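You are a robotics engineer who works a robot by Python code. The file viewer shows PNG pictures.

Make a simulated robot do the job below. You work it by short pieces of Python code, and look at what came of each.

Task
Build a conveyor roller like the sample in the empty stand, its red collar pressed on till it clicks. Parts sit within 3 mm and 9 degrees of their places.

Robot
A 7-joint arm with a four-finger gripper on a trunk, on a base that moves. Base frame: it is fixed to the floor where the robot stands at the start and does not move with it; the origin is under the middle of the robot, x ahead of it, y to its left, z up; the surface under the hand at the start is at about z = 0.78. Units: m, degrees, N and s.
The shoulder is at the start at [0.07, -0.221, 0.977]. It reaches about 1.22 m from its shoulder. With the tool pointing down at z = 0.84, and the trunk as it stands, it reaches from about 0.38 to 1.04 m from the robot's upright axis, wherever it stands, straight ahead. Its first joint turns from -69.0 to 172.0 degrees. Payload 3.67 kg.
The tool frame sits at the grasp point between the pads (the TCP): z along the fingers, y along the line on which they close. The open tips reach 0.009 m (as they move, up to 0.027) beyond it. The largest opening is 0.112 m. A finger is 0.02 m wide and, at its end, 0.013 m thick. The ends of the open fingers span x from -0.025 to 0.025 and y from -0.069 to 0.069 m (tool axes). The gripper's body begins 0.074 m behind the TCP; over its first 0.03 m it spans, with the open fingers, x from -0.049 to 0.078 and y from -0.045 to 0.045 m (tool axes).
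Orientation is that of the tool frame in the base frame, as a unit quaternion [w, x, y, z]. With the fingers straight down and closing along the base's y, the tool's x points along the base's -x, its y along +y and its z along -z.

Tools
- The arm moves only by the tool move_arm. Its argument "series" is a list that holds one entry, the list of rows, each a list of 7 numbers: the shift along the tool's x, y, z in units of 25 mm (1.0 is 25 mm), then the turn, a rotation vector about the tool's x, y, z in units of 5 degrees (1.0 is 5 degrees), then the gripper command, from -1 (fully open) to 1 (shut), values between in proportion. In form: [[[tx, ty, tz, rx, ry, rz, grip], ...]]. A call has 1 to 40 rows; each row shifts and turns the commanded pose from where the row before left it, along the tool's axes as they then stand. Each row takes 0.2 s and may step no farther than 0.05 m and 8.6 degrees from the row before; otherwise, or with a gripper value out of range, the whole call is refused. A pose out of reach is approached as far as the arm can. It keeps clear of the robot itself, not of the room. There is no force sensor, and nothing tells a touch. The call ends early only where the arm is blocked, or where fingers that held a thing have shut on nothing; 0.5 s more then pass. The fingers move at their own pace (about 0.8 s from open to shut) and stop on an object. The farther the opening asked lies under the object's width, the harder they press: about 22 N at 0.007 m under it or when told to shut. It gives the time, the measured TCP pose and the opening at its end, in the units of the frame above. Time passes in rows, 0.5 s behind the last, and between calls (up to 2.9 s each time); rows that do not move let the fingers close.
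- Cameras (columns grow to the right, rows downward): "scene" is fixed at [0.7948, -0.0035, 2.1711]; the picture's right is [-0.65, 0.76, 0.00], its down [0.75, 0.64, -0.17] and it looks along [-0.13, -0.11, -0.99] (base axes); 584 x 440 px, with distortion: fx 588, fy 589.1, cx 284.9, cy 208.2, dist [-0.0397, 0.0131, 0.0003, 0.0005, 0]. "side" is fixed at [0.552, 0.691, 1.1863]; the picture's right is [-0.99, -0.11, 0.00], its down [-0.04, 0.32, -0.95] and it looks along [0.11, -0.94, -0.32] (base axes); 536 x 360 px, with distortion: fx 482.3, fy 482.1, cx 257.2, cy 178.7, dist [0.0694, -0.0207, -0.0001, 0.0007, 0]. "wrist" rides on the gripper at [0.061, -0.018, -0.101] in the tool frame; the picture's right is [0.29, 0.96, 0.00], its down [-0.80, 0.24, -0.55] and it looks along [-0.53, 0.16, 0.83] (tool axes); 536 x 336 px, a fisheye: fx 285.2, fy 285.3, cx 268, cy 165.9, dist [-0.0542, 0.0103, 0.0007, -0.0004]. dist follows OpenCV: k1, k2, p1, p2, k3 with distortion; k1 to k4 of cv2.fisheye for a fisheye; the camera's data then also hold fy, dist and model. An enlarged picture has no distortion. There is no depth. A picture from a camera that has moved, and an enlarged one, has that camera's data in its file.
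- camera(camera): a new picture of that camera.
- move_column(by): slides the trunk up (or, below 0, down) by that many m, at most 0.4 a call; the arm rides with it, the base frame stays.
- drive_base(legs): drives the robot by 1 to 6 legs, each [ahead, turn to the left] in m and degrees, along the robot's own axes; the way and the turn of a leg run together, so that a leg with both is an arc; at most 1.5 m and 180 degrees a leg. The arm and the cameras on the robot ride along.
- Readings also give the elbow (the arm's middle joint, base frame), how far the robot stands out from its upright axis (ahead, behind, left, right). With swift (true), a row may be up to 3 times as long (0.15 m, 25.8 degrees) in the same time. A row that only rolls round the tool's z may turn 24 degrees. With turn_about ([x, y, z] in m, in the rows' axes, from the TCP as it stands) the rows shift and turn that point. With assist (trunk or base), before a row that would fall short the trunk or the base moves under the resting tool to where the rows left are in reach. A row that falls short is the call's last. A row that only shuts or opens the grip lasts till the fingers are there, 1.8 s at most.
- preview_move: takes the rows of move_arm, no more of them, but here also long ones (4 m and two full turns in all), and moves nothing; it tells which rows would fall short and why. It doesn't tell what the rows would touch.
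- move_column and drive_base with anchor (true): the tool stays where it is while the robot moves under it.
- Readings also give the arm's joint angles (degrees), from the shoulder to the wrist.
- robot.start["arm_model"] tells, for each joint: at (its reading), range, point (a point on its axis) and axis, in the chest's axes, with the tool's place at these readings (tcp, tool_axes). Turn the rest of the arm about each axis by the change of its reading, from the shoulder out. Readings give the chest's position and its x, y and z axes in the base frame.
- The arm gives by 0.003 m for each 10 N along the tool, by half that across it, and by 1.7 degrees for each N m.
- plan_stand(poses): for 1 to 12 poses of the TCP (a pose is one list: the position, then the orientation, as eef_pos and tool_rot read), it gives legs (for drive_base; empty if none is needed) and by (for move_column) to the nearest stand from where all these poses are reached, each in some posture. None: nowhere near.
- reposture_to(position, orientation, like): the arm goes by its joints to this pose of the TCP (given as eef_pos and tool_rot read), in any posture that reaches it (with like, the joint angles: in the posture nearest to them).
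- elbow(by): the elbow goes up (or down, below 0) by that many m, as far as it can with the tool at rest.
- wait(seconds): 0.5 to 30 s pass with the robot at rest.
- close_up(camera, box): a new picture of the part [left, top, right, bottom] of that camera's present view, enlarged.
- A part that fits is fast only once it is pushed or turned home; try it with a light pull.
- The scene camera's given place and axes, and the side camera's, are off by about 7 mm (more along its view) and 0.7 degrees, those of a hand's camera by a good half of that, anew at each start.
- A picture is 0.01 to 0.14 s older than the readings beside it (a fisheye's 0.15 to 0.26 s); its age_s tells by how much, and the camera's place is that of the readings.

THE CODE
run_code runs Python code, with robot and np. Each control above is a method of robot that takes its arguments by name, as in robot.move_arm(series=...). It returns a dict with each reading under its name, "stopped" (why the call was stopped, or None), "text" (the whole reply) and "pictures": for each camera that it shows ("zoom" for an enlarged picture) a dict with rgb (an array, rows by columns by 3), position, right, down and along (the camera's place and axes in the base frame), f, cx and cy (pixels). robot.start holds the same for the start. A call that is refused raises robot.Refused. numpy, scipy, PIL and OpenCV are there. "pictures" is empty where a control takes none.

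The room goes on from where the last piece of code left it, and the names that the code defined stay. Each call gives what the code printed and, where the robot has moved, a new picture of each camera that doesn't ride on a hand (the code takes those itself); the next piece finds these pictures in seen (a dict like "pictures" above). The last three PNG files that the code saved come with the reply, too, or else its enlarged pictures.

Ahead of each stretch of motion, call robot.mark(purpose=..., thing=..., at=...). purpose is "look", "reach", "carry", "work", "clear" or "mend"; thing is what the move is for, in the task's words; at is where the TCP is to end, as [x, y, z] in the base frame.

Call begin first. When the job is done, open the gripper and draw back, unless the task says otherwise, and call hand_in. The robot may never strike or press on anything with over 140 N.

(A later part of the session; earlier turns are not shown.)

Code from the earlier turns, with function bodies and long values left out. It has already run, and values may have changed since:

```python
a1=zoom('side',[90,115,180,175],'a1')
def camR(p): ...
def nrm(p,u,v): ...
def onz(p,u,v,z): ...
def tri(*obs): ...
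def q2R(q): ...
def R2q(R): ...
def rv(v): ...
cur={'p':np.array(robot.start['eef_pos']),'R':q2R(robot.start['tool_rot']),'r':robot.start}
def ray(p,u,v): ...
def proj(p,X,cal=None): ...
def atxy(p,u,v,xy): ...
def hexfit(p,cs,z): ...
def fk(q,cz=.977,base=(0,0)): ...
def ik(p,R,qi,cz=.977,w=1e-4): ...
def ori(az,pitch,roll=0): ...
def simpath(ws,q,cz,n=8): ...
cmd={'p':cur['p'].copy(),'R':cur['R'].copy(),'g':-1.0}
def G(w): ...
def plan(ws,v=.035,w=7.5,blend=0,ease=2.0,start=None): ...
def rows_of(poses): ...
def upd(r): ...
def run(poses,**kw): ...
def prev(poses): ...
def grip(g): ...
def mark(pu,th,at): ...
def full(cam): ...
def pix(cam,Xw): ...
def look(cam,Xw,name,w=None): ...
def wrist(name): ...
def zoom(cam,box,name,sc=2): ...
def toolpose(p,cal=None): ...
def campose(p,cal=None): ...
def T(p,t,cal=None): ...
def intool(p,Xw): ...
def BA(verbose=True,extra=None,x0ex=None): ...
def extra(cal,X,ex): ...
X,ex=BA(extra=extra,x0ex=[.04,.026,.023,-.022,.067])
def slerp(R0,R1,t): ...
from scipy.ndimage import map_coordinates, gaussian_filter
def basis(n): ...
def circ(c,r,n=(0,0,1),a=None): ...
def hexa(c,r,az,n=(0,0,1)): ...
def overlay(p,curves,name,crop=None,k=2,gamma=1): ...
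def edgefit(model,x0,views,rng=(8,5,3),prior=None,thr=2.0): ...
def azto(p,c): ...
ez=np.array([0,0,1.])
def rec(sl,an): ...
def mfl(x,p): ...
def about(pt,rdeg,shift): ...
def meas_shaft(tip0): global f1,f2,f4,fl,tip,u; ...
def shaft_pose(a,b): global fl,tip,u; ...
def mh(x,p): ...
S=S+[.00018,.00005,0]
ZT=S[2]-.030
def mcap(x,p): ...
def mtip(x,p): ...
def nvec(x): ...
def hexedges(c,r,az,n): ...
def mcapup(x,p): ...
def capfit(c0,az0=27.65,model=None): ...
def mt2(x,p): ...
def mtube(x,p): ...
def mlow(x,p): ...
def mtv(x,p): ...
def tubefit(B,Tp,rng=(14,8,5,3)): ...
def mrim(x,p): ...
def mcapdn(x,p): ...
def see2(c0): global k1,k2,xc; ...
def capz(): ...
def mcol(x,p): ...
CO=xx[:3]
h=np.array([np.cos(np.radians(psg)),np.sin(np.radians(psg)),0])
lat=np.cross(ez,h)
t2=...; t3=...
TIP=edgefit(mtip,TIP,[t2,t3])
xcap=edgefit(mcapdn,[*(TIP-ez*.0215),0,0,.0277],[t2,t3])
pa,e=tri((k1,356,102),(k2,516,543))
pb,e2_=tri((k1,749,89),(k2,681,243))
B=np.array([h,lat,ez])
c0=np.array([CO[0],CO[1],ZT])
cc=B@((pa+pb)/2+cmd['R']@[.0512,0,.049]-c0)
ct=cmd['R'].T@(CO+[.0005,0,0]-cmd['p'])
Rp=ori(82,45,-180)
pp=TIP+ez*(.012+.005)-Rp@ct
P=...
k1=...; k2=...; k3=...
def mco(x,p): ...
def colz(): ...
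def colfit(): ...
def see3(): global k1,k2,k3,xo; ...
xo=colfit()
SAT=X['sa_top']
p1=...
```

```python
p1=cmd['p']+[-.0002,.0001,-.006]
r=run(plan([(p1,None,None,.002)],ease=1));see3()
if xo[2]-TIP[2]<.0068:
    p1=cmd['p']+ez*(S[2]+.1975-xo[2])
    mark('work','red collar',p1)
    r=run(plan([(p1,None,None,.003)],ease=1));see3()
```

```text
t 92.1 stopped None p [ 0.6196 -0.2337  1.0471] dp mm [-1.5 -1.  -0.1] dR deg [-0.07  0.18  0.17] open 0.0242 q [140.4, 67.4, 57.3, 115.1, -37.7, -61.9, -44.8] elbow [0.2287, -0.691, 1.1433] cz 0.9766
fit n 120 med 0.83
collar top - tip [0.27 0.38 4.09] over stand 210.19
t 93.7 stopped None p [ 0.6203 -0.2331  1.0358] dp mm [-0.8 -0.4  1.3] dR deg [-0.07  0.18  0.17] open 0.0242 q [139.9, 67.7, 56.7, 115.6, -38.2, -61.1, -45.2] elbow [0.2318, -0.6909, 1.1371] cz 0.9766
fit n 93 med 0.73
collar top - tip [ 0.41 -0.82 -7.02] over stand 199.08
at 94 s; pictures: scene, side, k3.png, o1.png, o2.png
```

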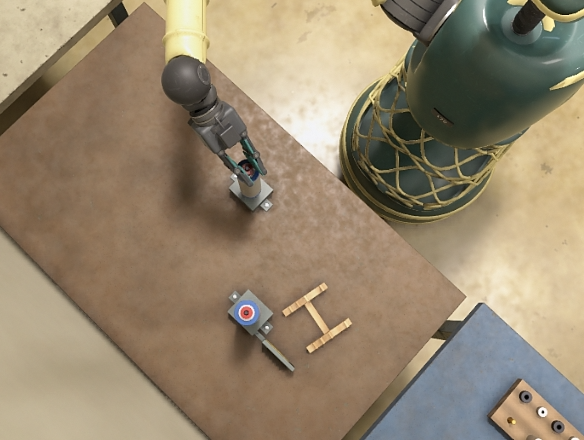

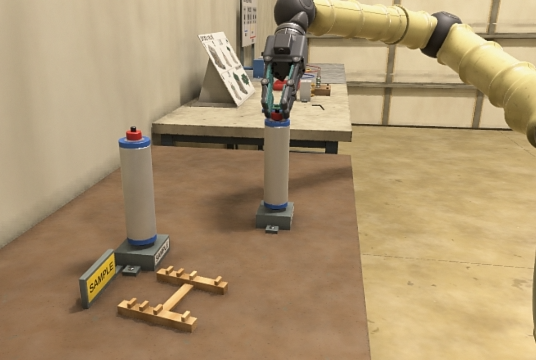

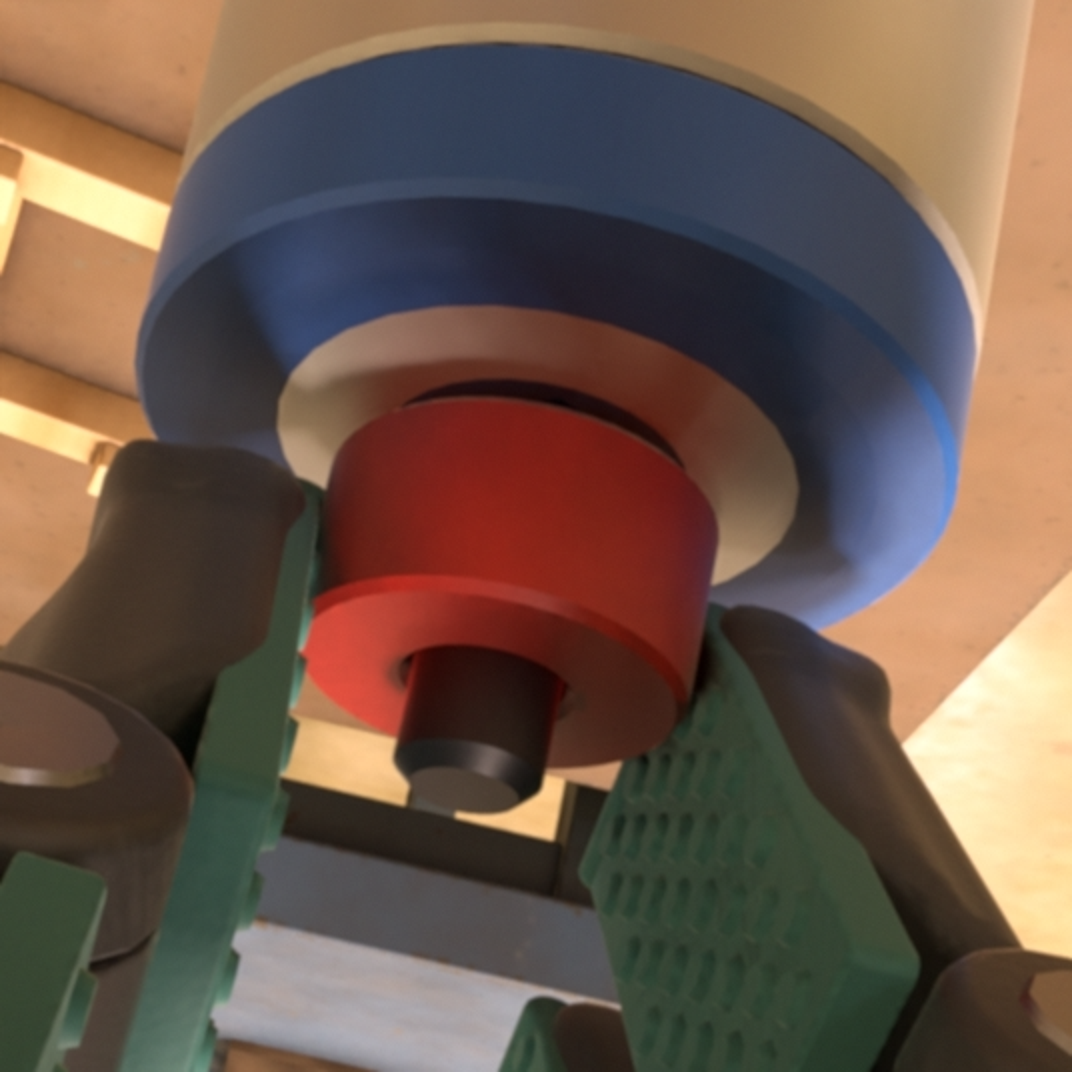

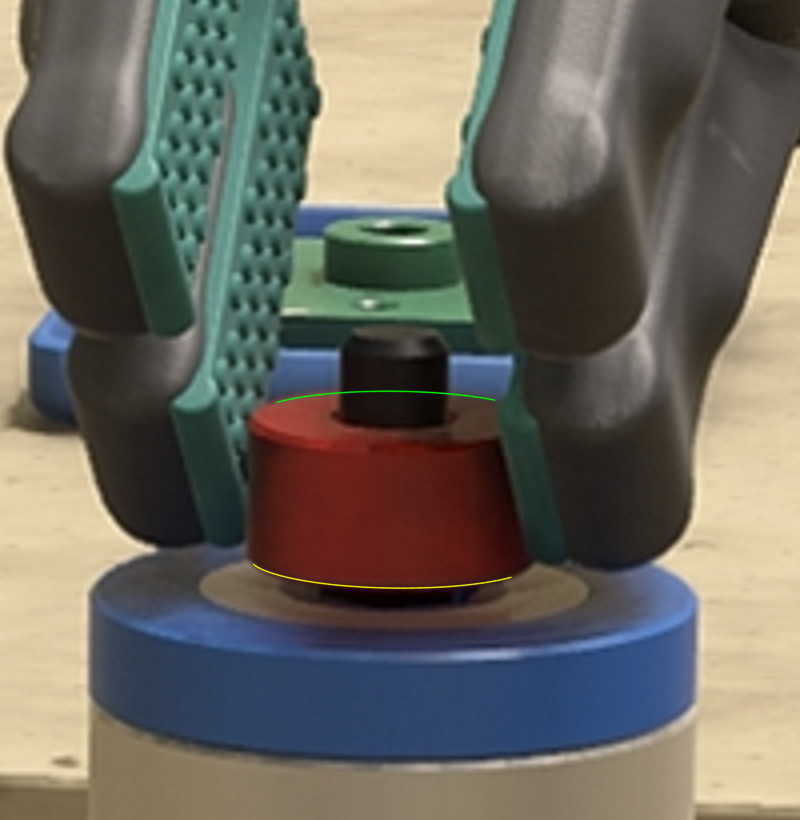

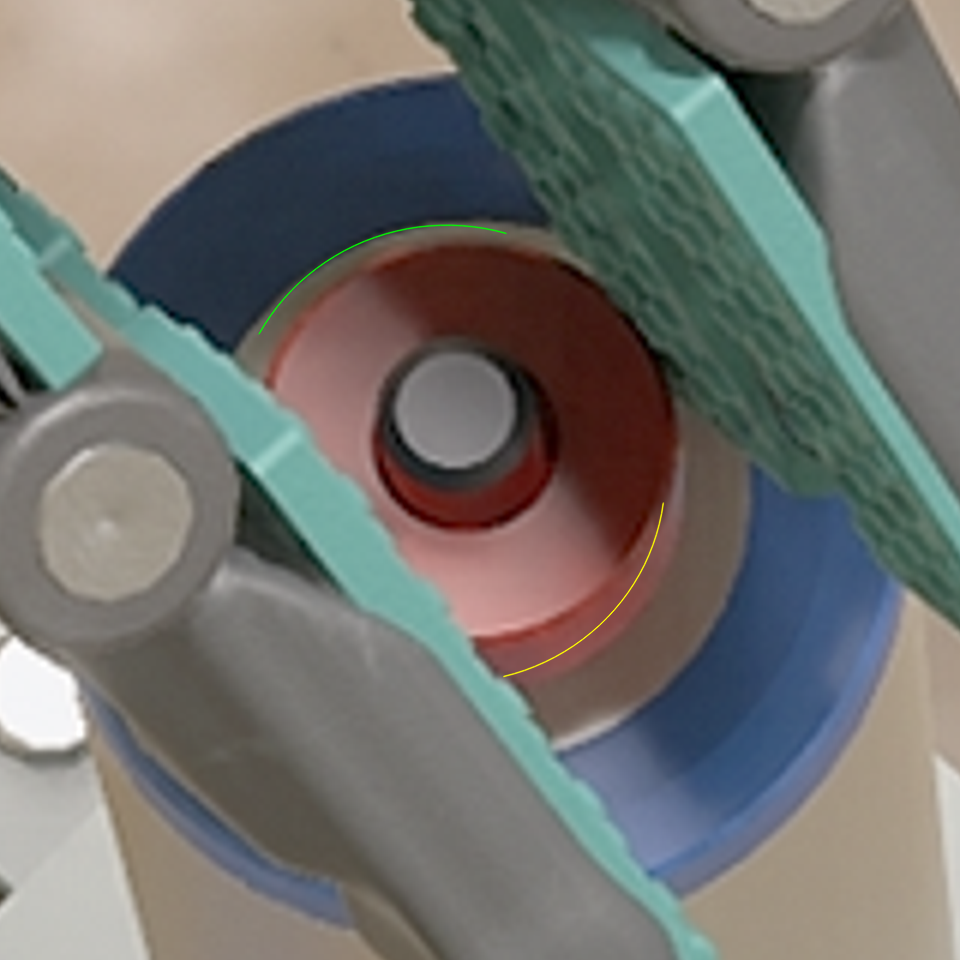

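```python
def colfit():
    t=edgefit(mt2,TIP[:2],[k2],rng=(8,5,3));z0=TIP[2]+colz()
    z=edgefit(lambda x,p:mco(np.r_[t,x[0]],p)[1:],[z0],[k1],rng=(4,3))[0]
    zc=edgefit(lambda x,p:[circ([t[0],t[1],x[0]],.0243,ez,azto(p,TIP)+np.arange(-60,61,3))],[S[2]+.1845],[k1],rng=(12,4,3))[0]
    print('tip xy',((t-TIP[:2])*1000).round(2),'collar top over stand',round((z-S[2])*1000,2),'cap top',round((zc-S[2])*1000,2));return np.r_[t,z]
colfit()
hh=np.array([np.cos(np.radians(82)),np.sin(np.radians(82)),0])
pfree=cmd['p'].copy()
p1=cmd['p']-ez*.005+hh*.0008
mark('work','red collar',p1)
r=run(plan([(p1,None,None,.0015)],ease=1));see3()
```

```text
fit n 36 med 0.02
fit n 44 med 0.27
fit n 34 med 0.21
tip xy [0.25 0.25] collar top over stand 199.25 cap top 184.33
t 94.8 stopped None p [ 0.6197 -0.2328  1.0342] dp mm [-1.6 -0.9  4.7] dR deg [ 0.01 -0.11 -0.21] open 0.0242 q [140.0, 67.9, 56.6, 116.0, -38.6, -60.5, -44.9] elbow [0.2297, -0.6927, 1.1377] cz 0.9782
fit n 36 med 0.05
fit n 31 med 0.6
fit n 24 med 0.25
tip xy [-0.48  1.6 ] collar top over stand 198.21 cap top 184.23
at 95 s; pictures: scene, side, k3.png, o1.png, o2.png
```

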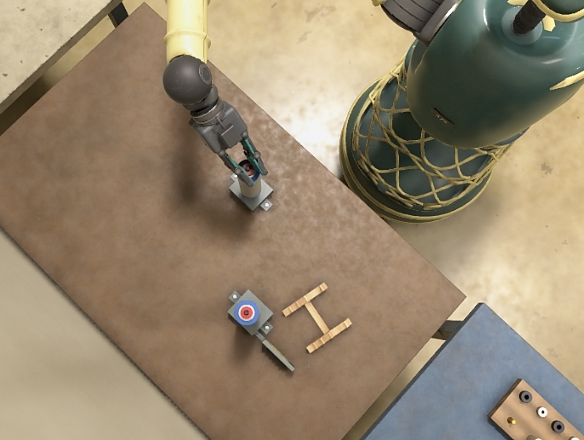

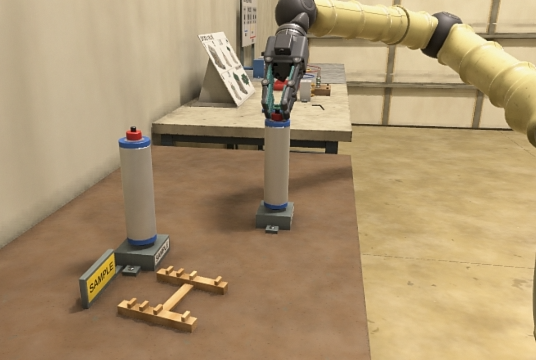

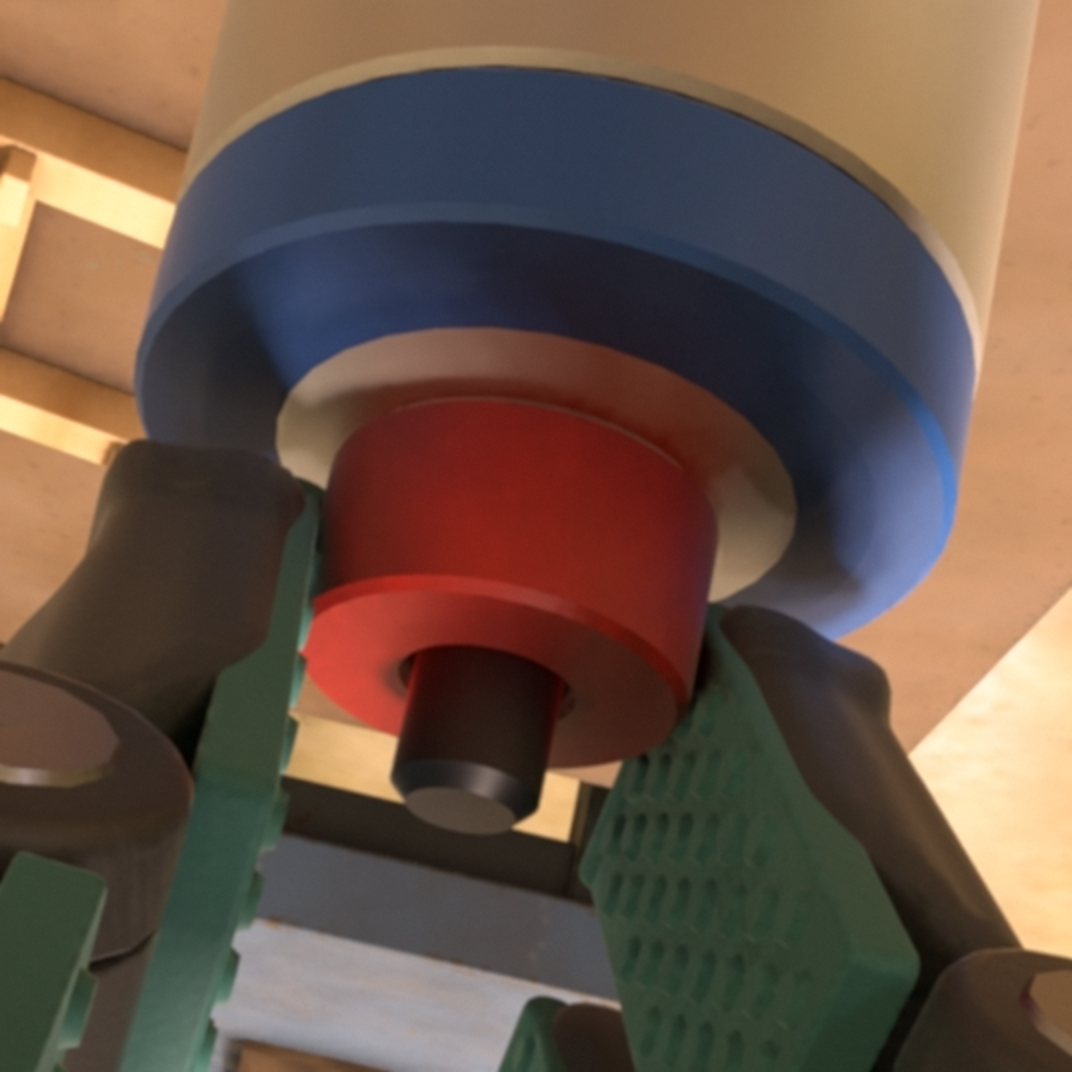

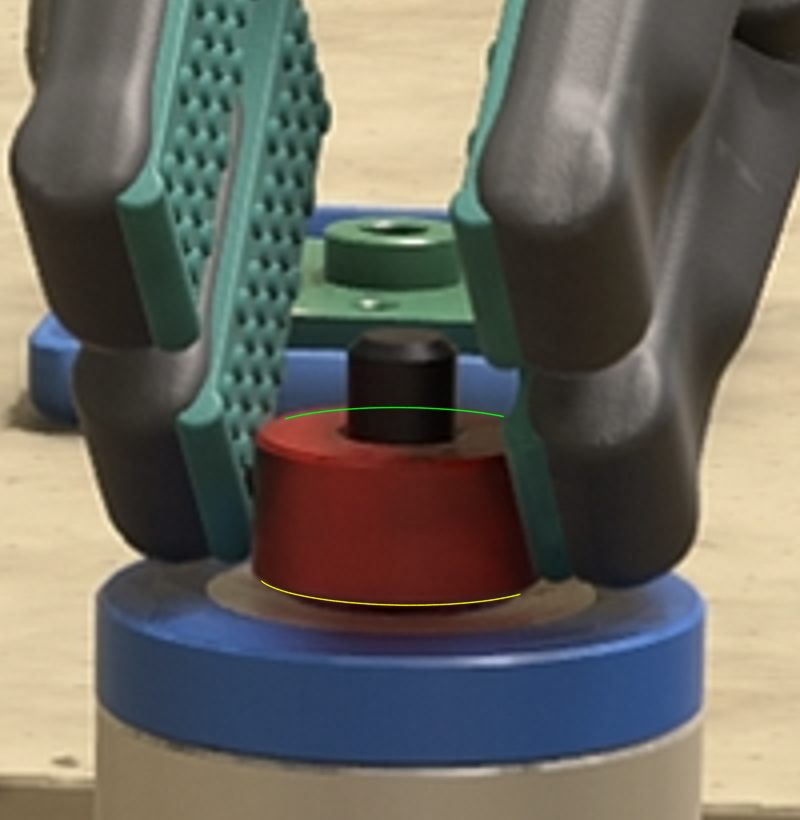

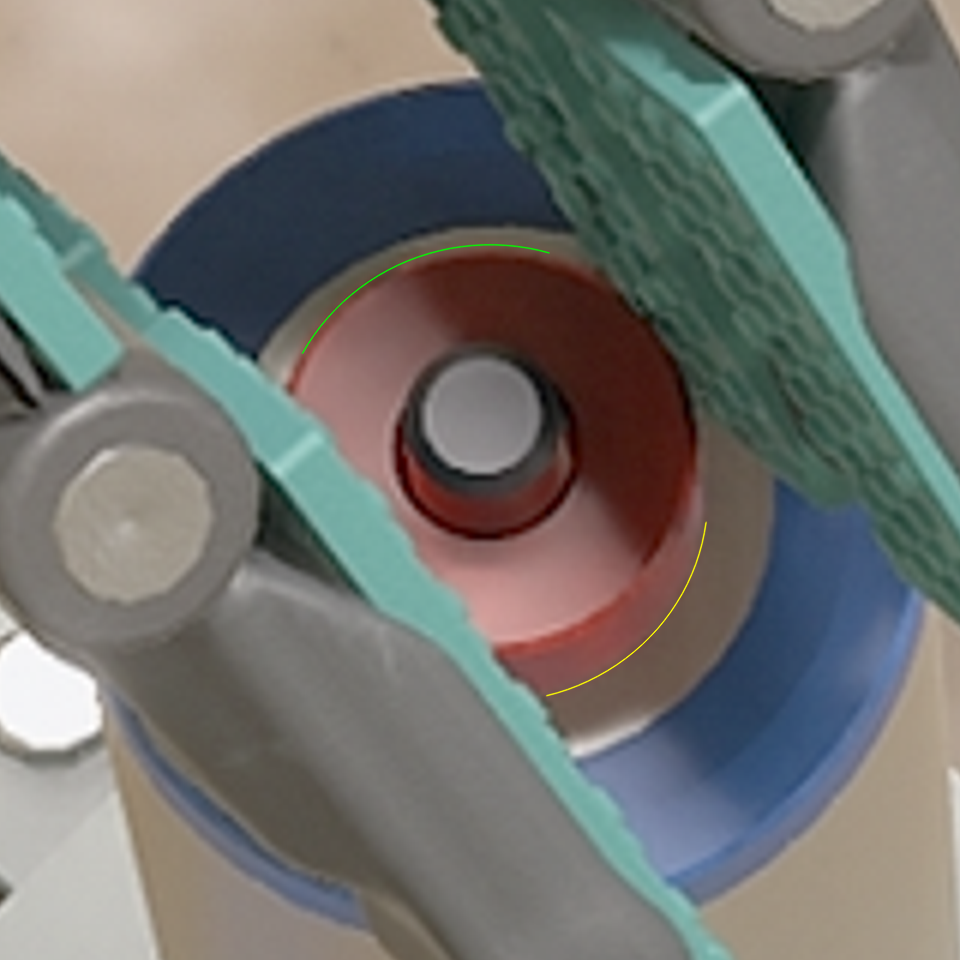

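```python
kprev=k3
p1=cmd['p']-ez*.0035+[.0003,-.0005,0]
mark('work','red collar',p1)
r=run(plan([(p1,None,None,.0015)],ease=1));see3()
```

```text
t 95.8 stopped None p [ 0.6174 -0.2329  1.0332] dp mm [-4.2 -0.5  7.2] dR deg [ 0.19 -0.16 -0.14] open 0.0242 q [139.9, 68.2, 56.5, 116.3, -38.7, -60.2, -45.1] elbow [0.2278, -0.6932, 1.1323] cz 0.9781
fit n 27 med 1.36
fit n 39 med 0.71
fit n 38 med 1.37
tip xy [0.27 0.57] collar top over stand 195.81 cap top 184.58
at 96 s; pictures: scene, side, k3.png, o1.png, o2.png
```

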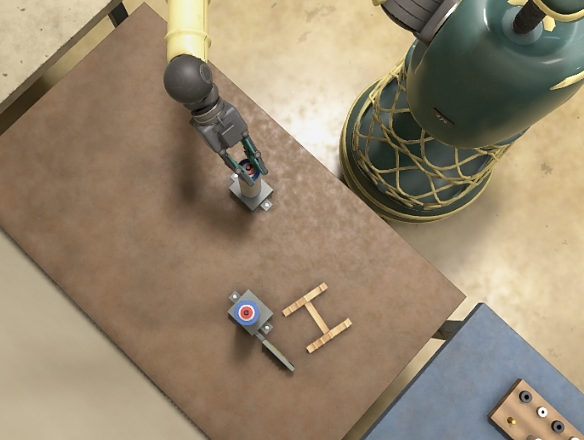

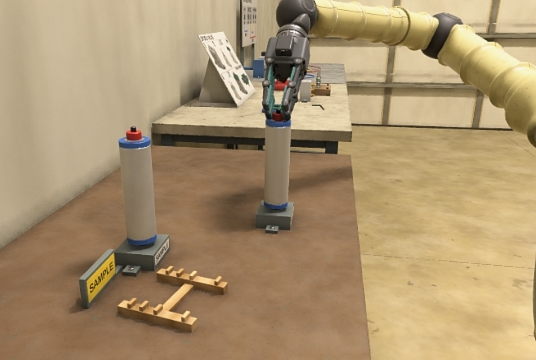

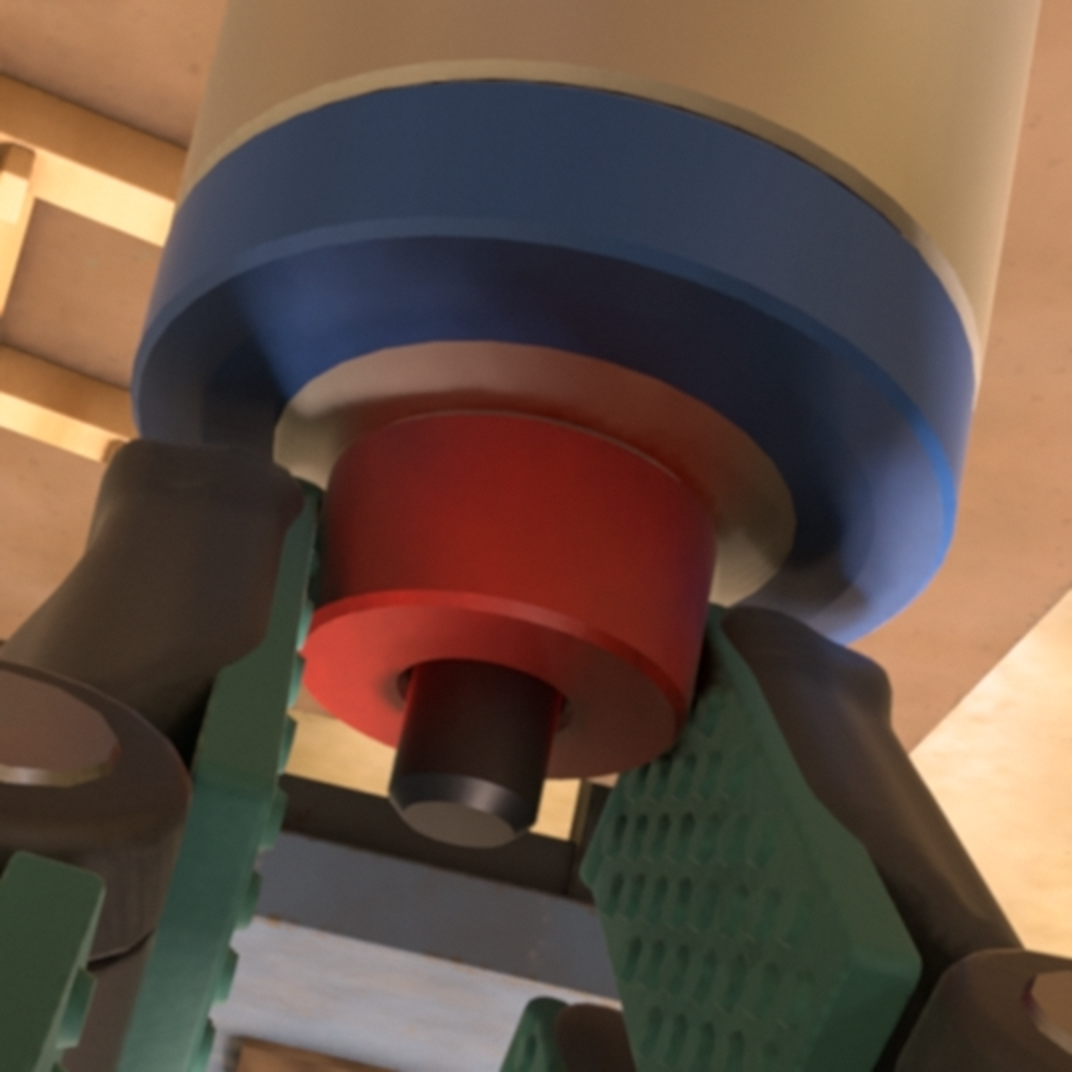

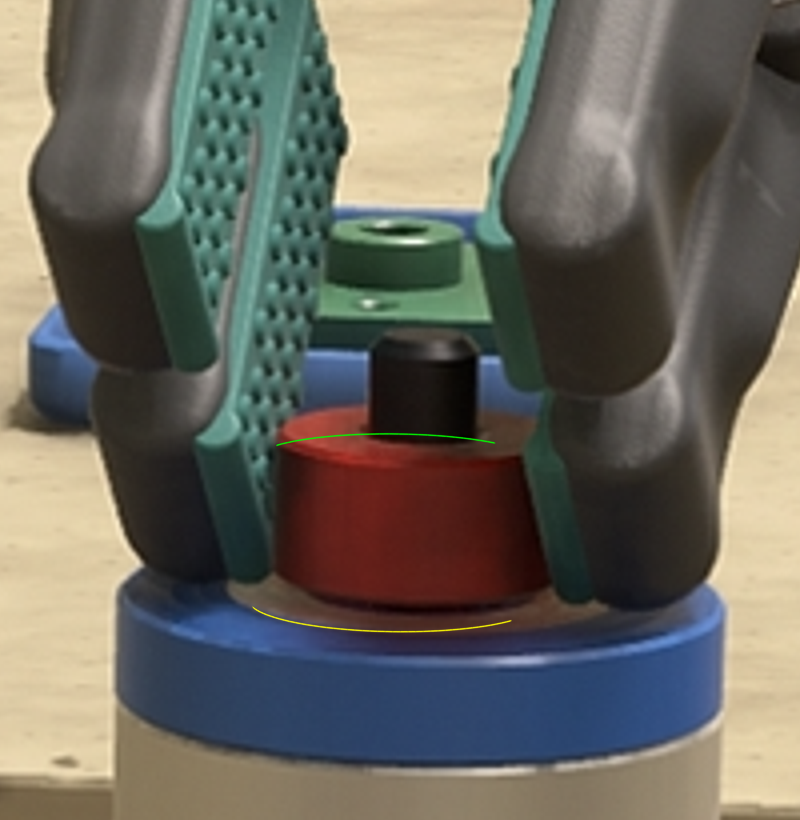

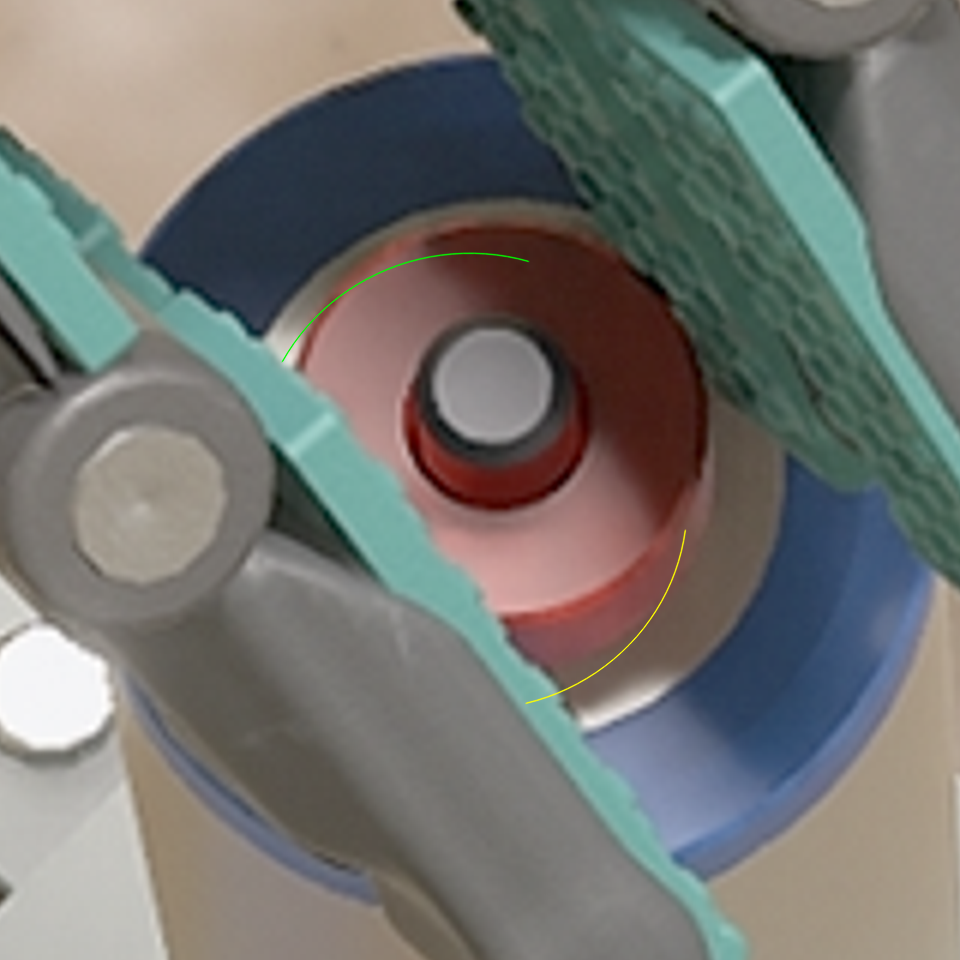

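```python
p1=pfree+ez*.0018
mark('work','red collar',p1)
r=run(plan([(p1,None,None,.003)],ease=1));see3();k4=look('side',S+[0,0,.025],'k4')
```

```text
t 97.1 stopped None p [ 0.6192 -0.2323  1.0362] dp mm [-1.9  0.4 -0.1] dR deg [ 0.03  0.19 -0.09] open 0.0242 q [140.2, 67.8, 56.5, 116.0, -38.3, -60.7, -44.8] elbow [0.2283, -0.6921, 1.1369] cz 0.9773
fit n 36 med 0.12
fit n 34 med 0.27
numpy/_core/fromnumeric.py:3860: RuntimeWarning: Mean of empty slice.
  return _methods._mean(a, axis=axis, dtype=dtype,
numpy/_core/_methods.py:144: RuntimeWarning: invalid value encountered in scalar divide
  ret = ret.dtype.type(ret / rcount)
fit n 0 med nan
tip xy [-1.35  0.49] collar top over stand 201.13 cap top 184.5
at 97 s; pictures: scene, side, o1.png, o2.png, k4.png
```

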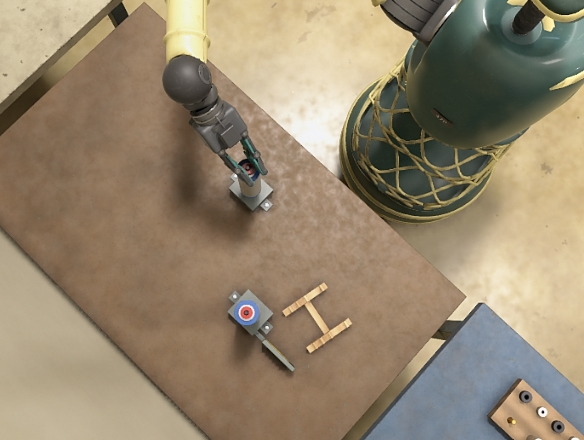

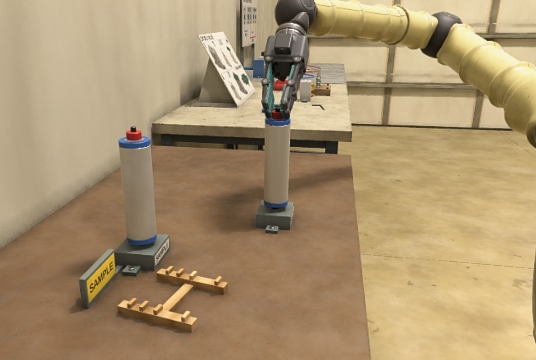

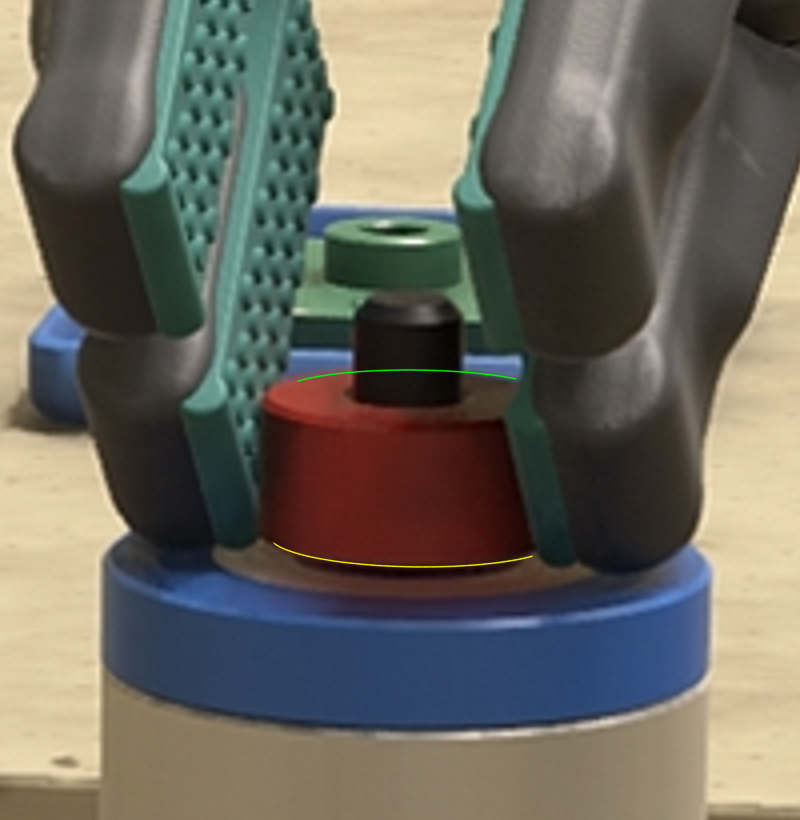

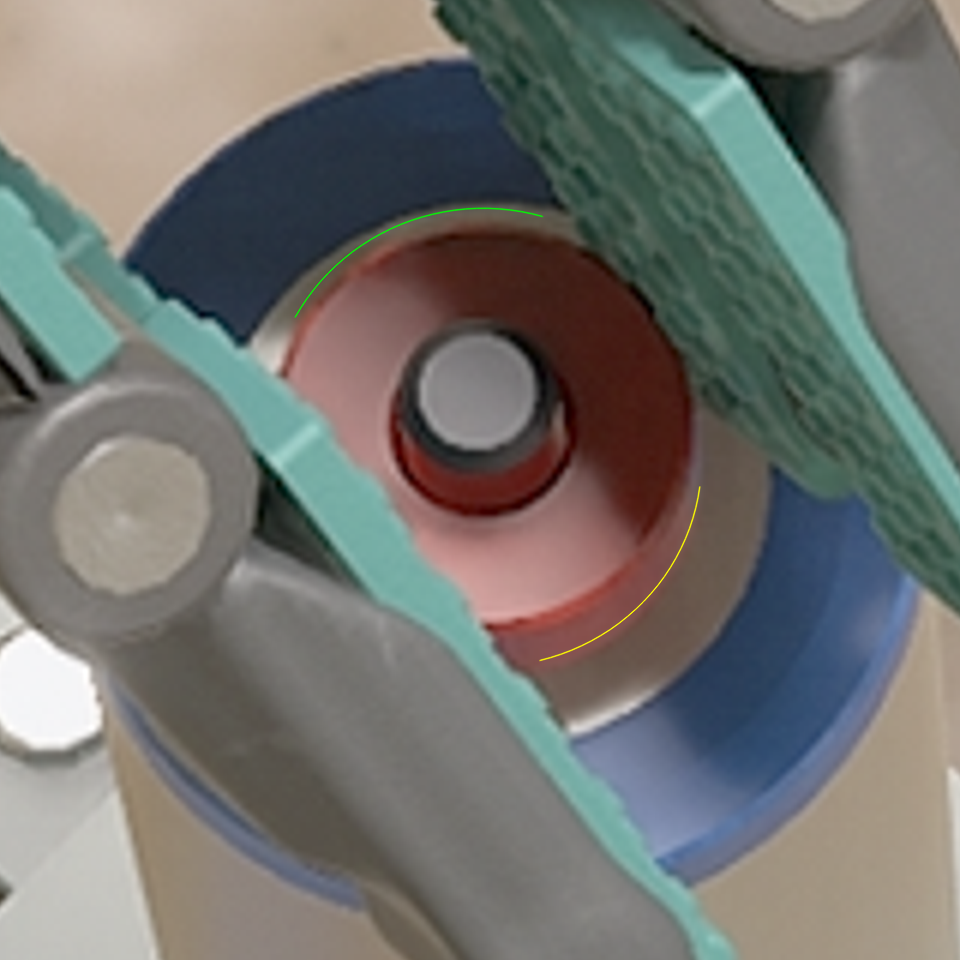

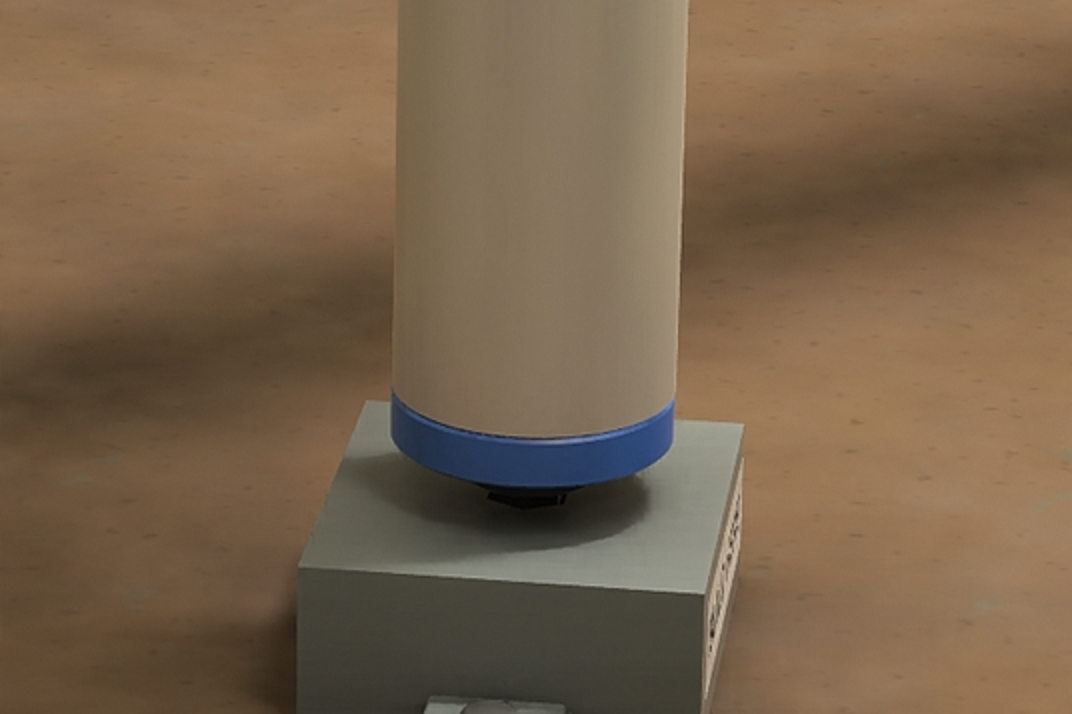

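```python
p1=cmd['p']+[.0005,-.0005,-.0036]
mark('carry','conveyor roller',p1)
r=run(plan([(p1,None,None,.002)],ease=1))
pe=cmd['p']-hh*.09+ez*.11
mark('clear','red collar',pe)
st=dict(cmd);st['g']=G(.045)
P=[(cmd['p'],cmd['R'],G(.045))]+plan([(cmd['p']-hh*.012+ez*.03,None,G(.06),.015),(pe,None,-1.0)],start=st)
if 'every row is in reach' in prev(P)['text']: r=run(P)
k1=look('side',TIP,'k1');k2=look('scene',TIP+[0,0,.02],None);k4=look('side',S+[0,0,.025],'k4');ks=look('side',SAT,'ks')
colfit()
print('lower cap bottom',(edgefit(mlow,[S[2]+.0085],[k4])-S[2])*1000)
print('sample collar',(edgefit(lambda x,p:[circ([SAT[0],SAT[1],x[0]-.0116],.0118,ez,azto(p,SAT)+np.arange(-75,55,3))],[S[2]+.198],[ks],rng=(5,3))-S[2])*1000,'cap',(edgefit(lambda x,p:[circ([SAT[0],SAT[1],x[0]],.0243,ez,azto(p,SAT)+np.arange(-60,61,3))],[S[2]+.1845],[ks],rng=(6,4,3))-S[2])*1000)
```

```text
t 98.1 stopped None p [ 0.6218 -0.2336  1.0331] dp mm [ 0.2 -0.4  0.4] dR deg [ 0.41  0.37 -0.18] open 0.0242 q [139.9, 67.9, 56.4, 115.7, -38.1, -60.7, -45.3] elbow [0.231, -0.6931, 1.1359] cz 0.9774
9 every row is in reach
t 100.6 stopped None p [ 0.6082 -0.3218  1.1439] dp mm [-0.9  0.5  1.2] dR deg [ 0.04  0.34 -0.02] open 0.1117 q [146.4, 70.9, 60.5, 106.0, -34.1, -77.4, -45.9] elbow [0.196, -0.7014, 1.136] cz 0.9788
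fit n 31 med 0.14
fit n 33 med 0.55
fit n 41 med 0.25
tip xy [ 0.08 -0.31] collar top over stand 197.52 cap top 184.35
fit n 54 med 0.5
lower cap bottom [8.4784]
fit n 33 med 0.71
fit n 41 med 0.23
sample collar [197.5377] cap [185.0061]
at 101 s; pictures: scene, side, k1.png, k4.png, ks.png
```

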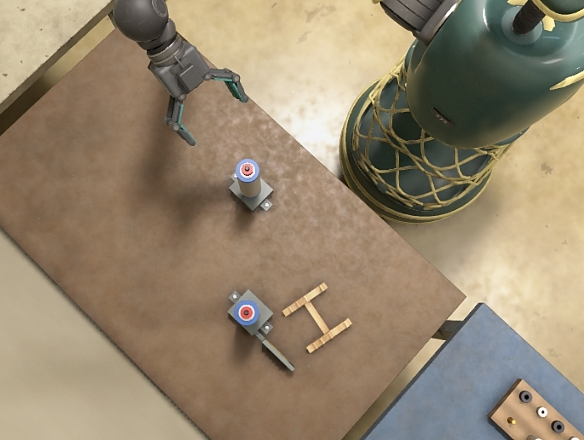

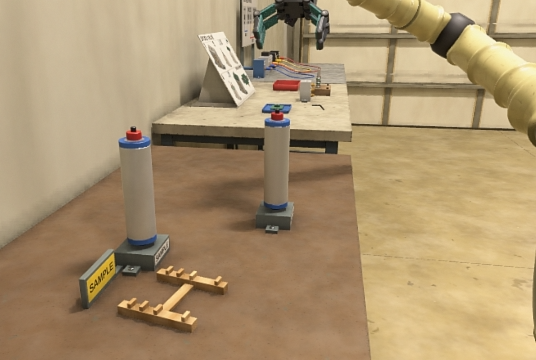

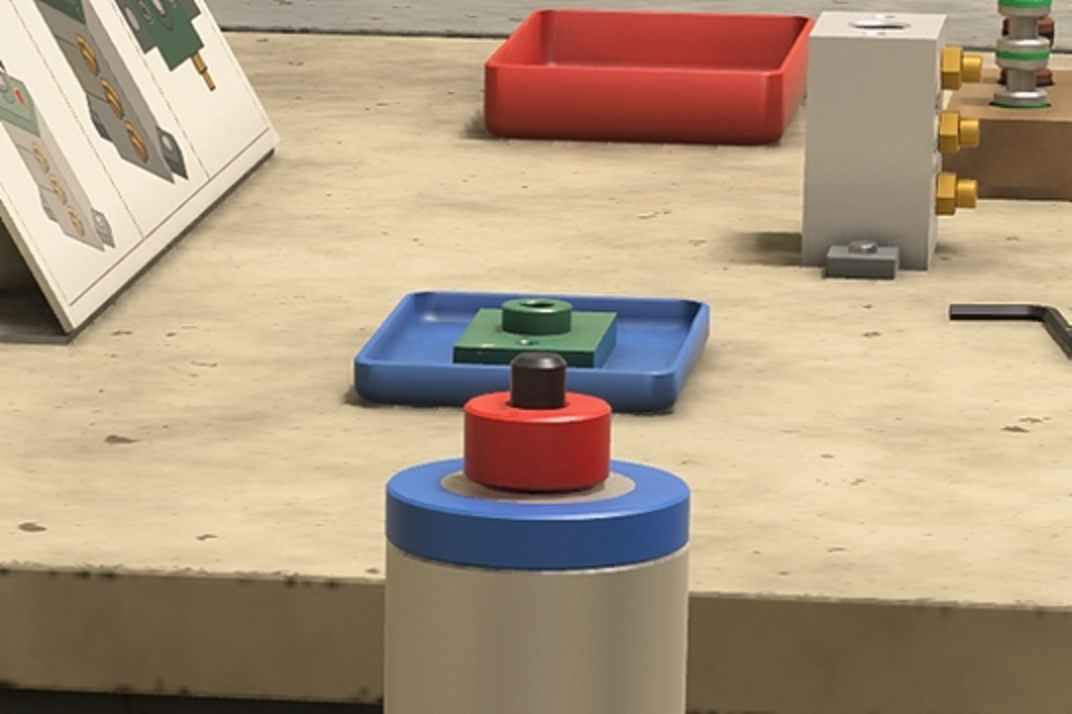

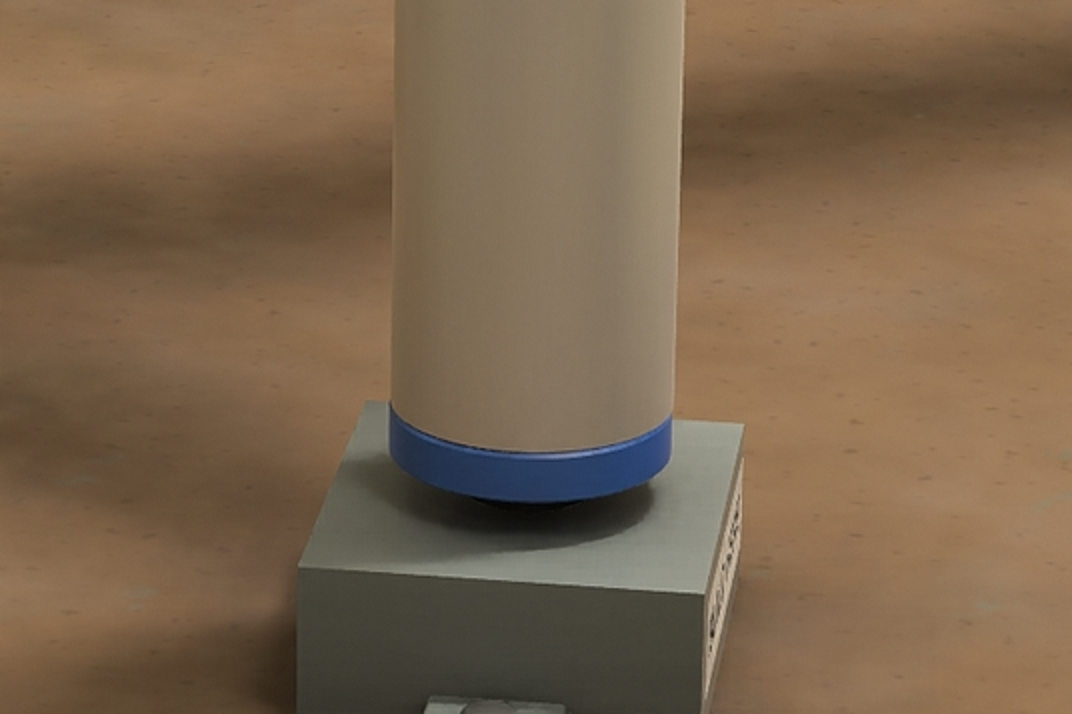

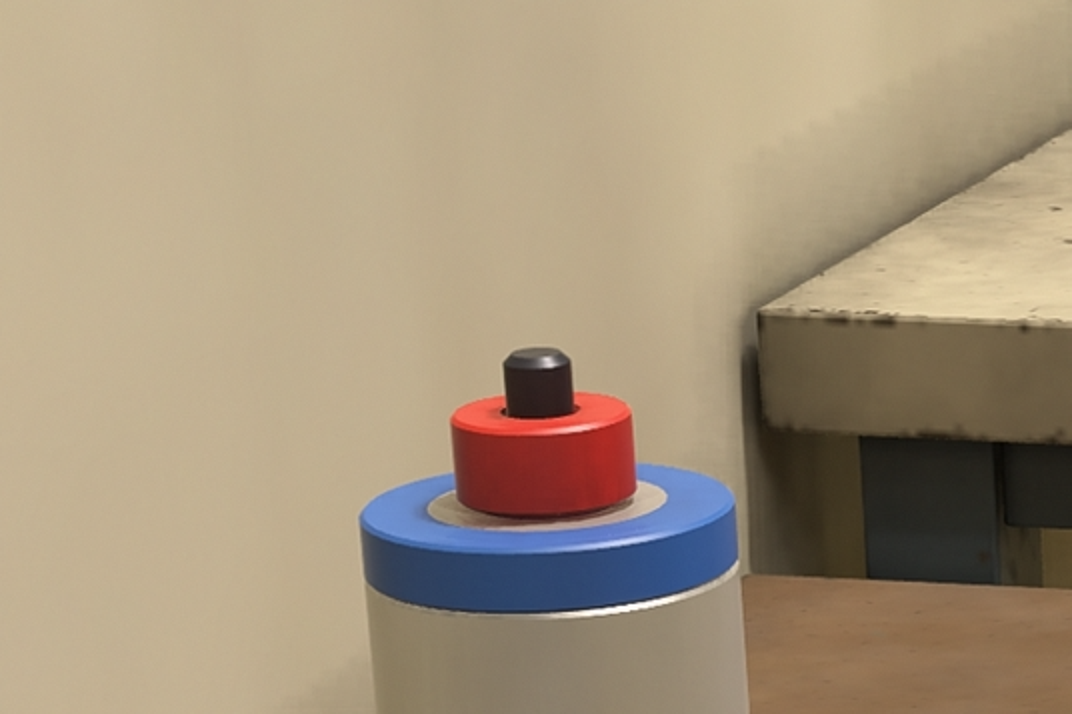

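Request:
hand_in()

```text
Handed in.
```

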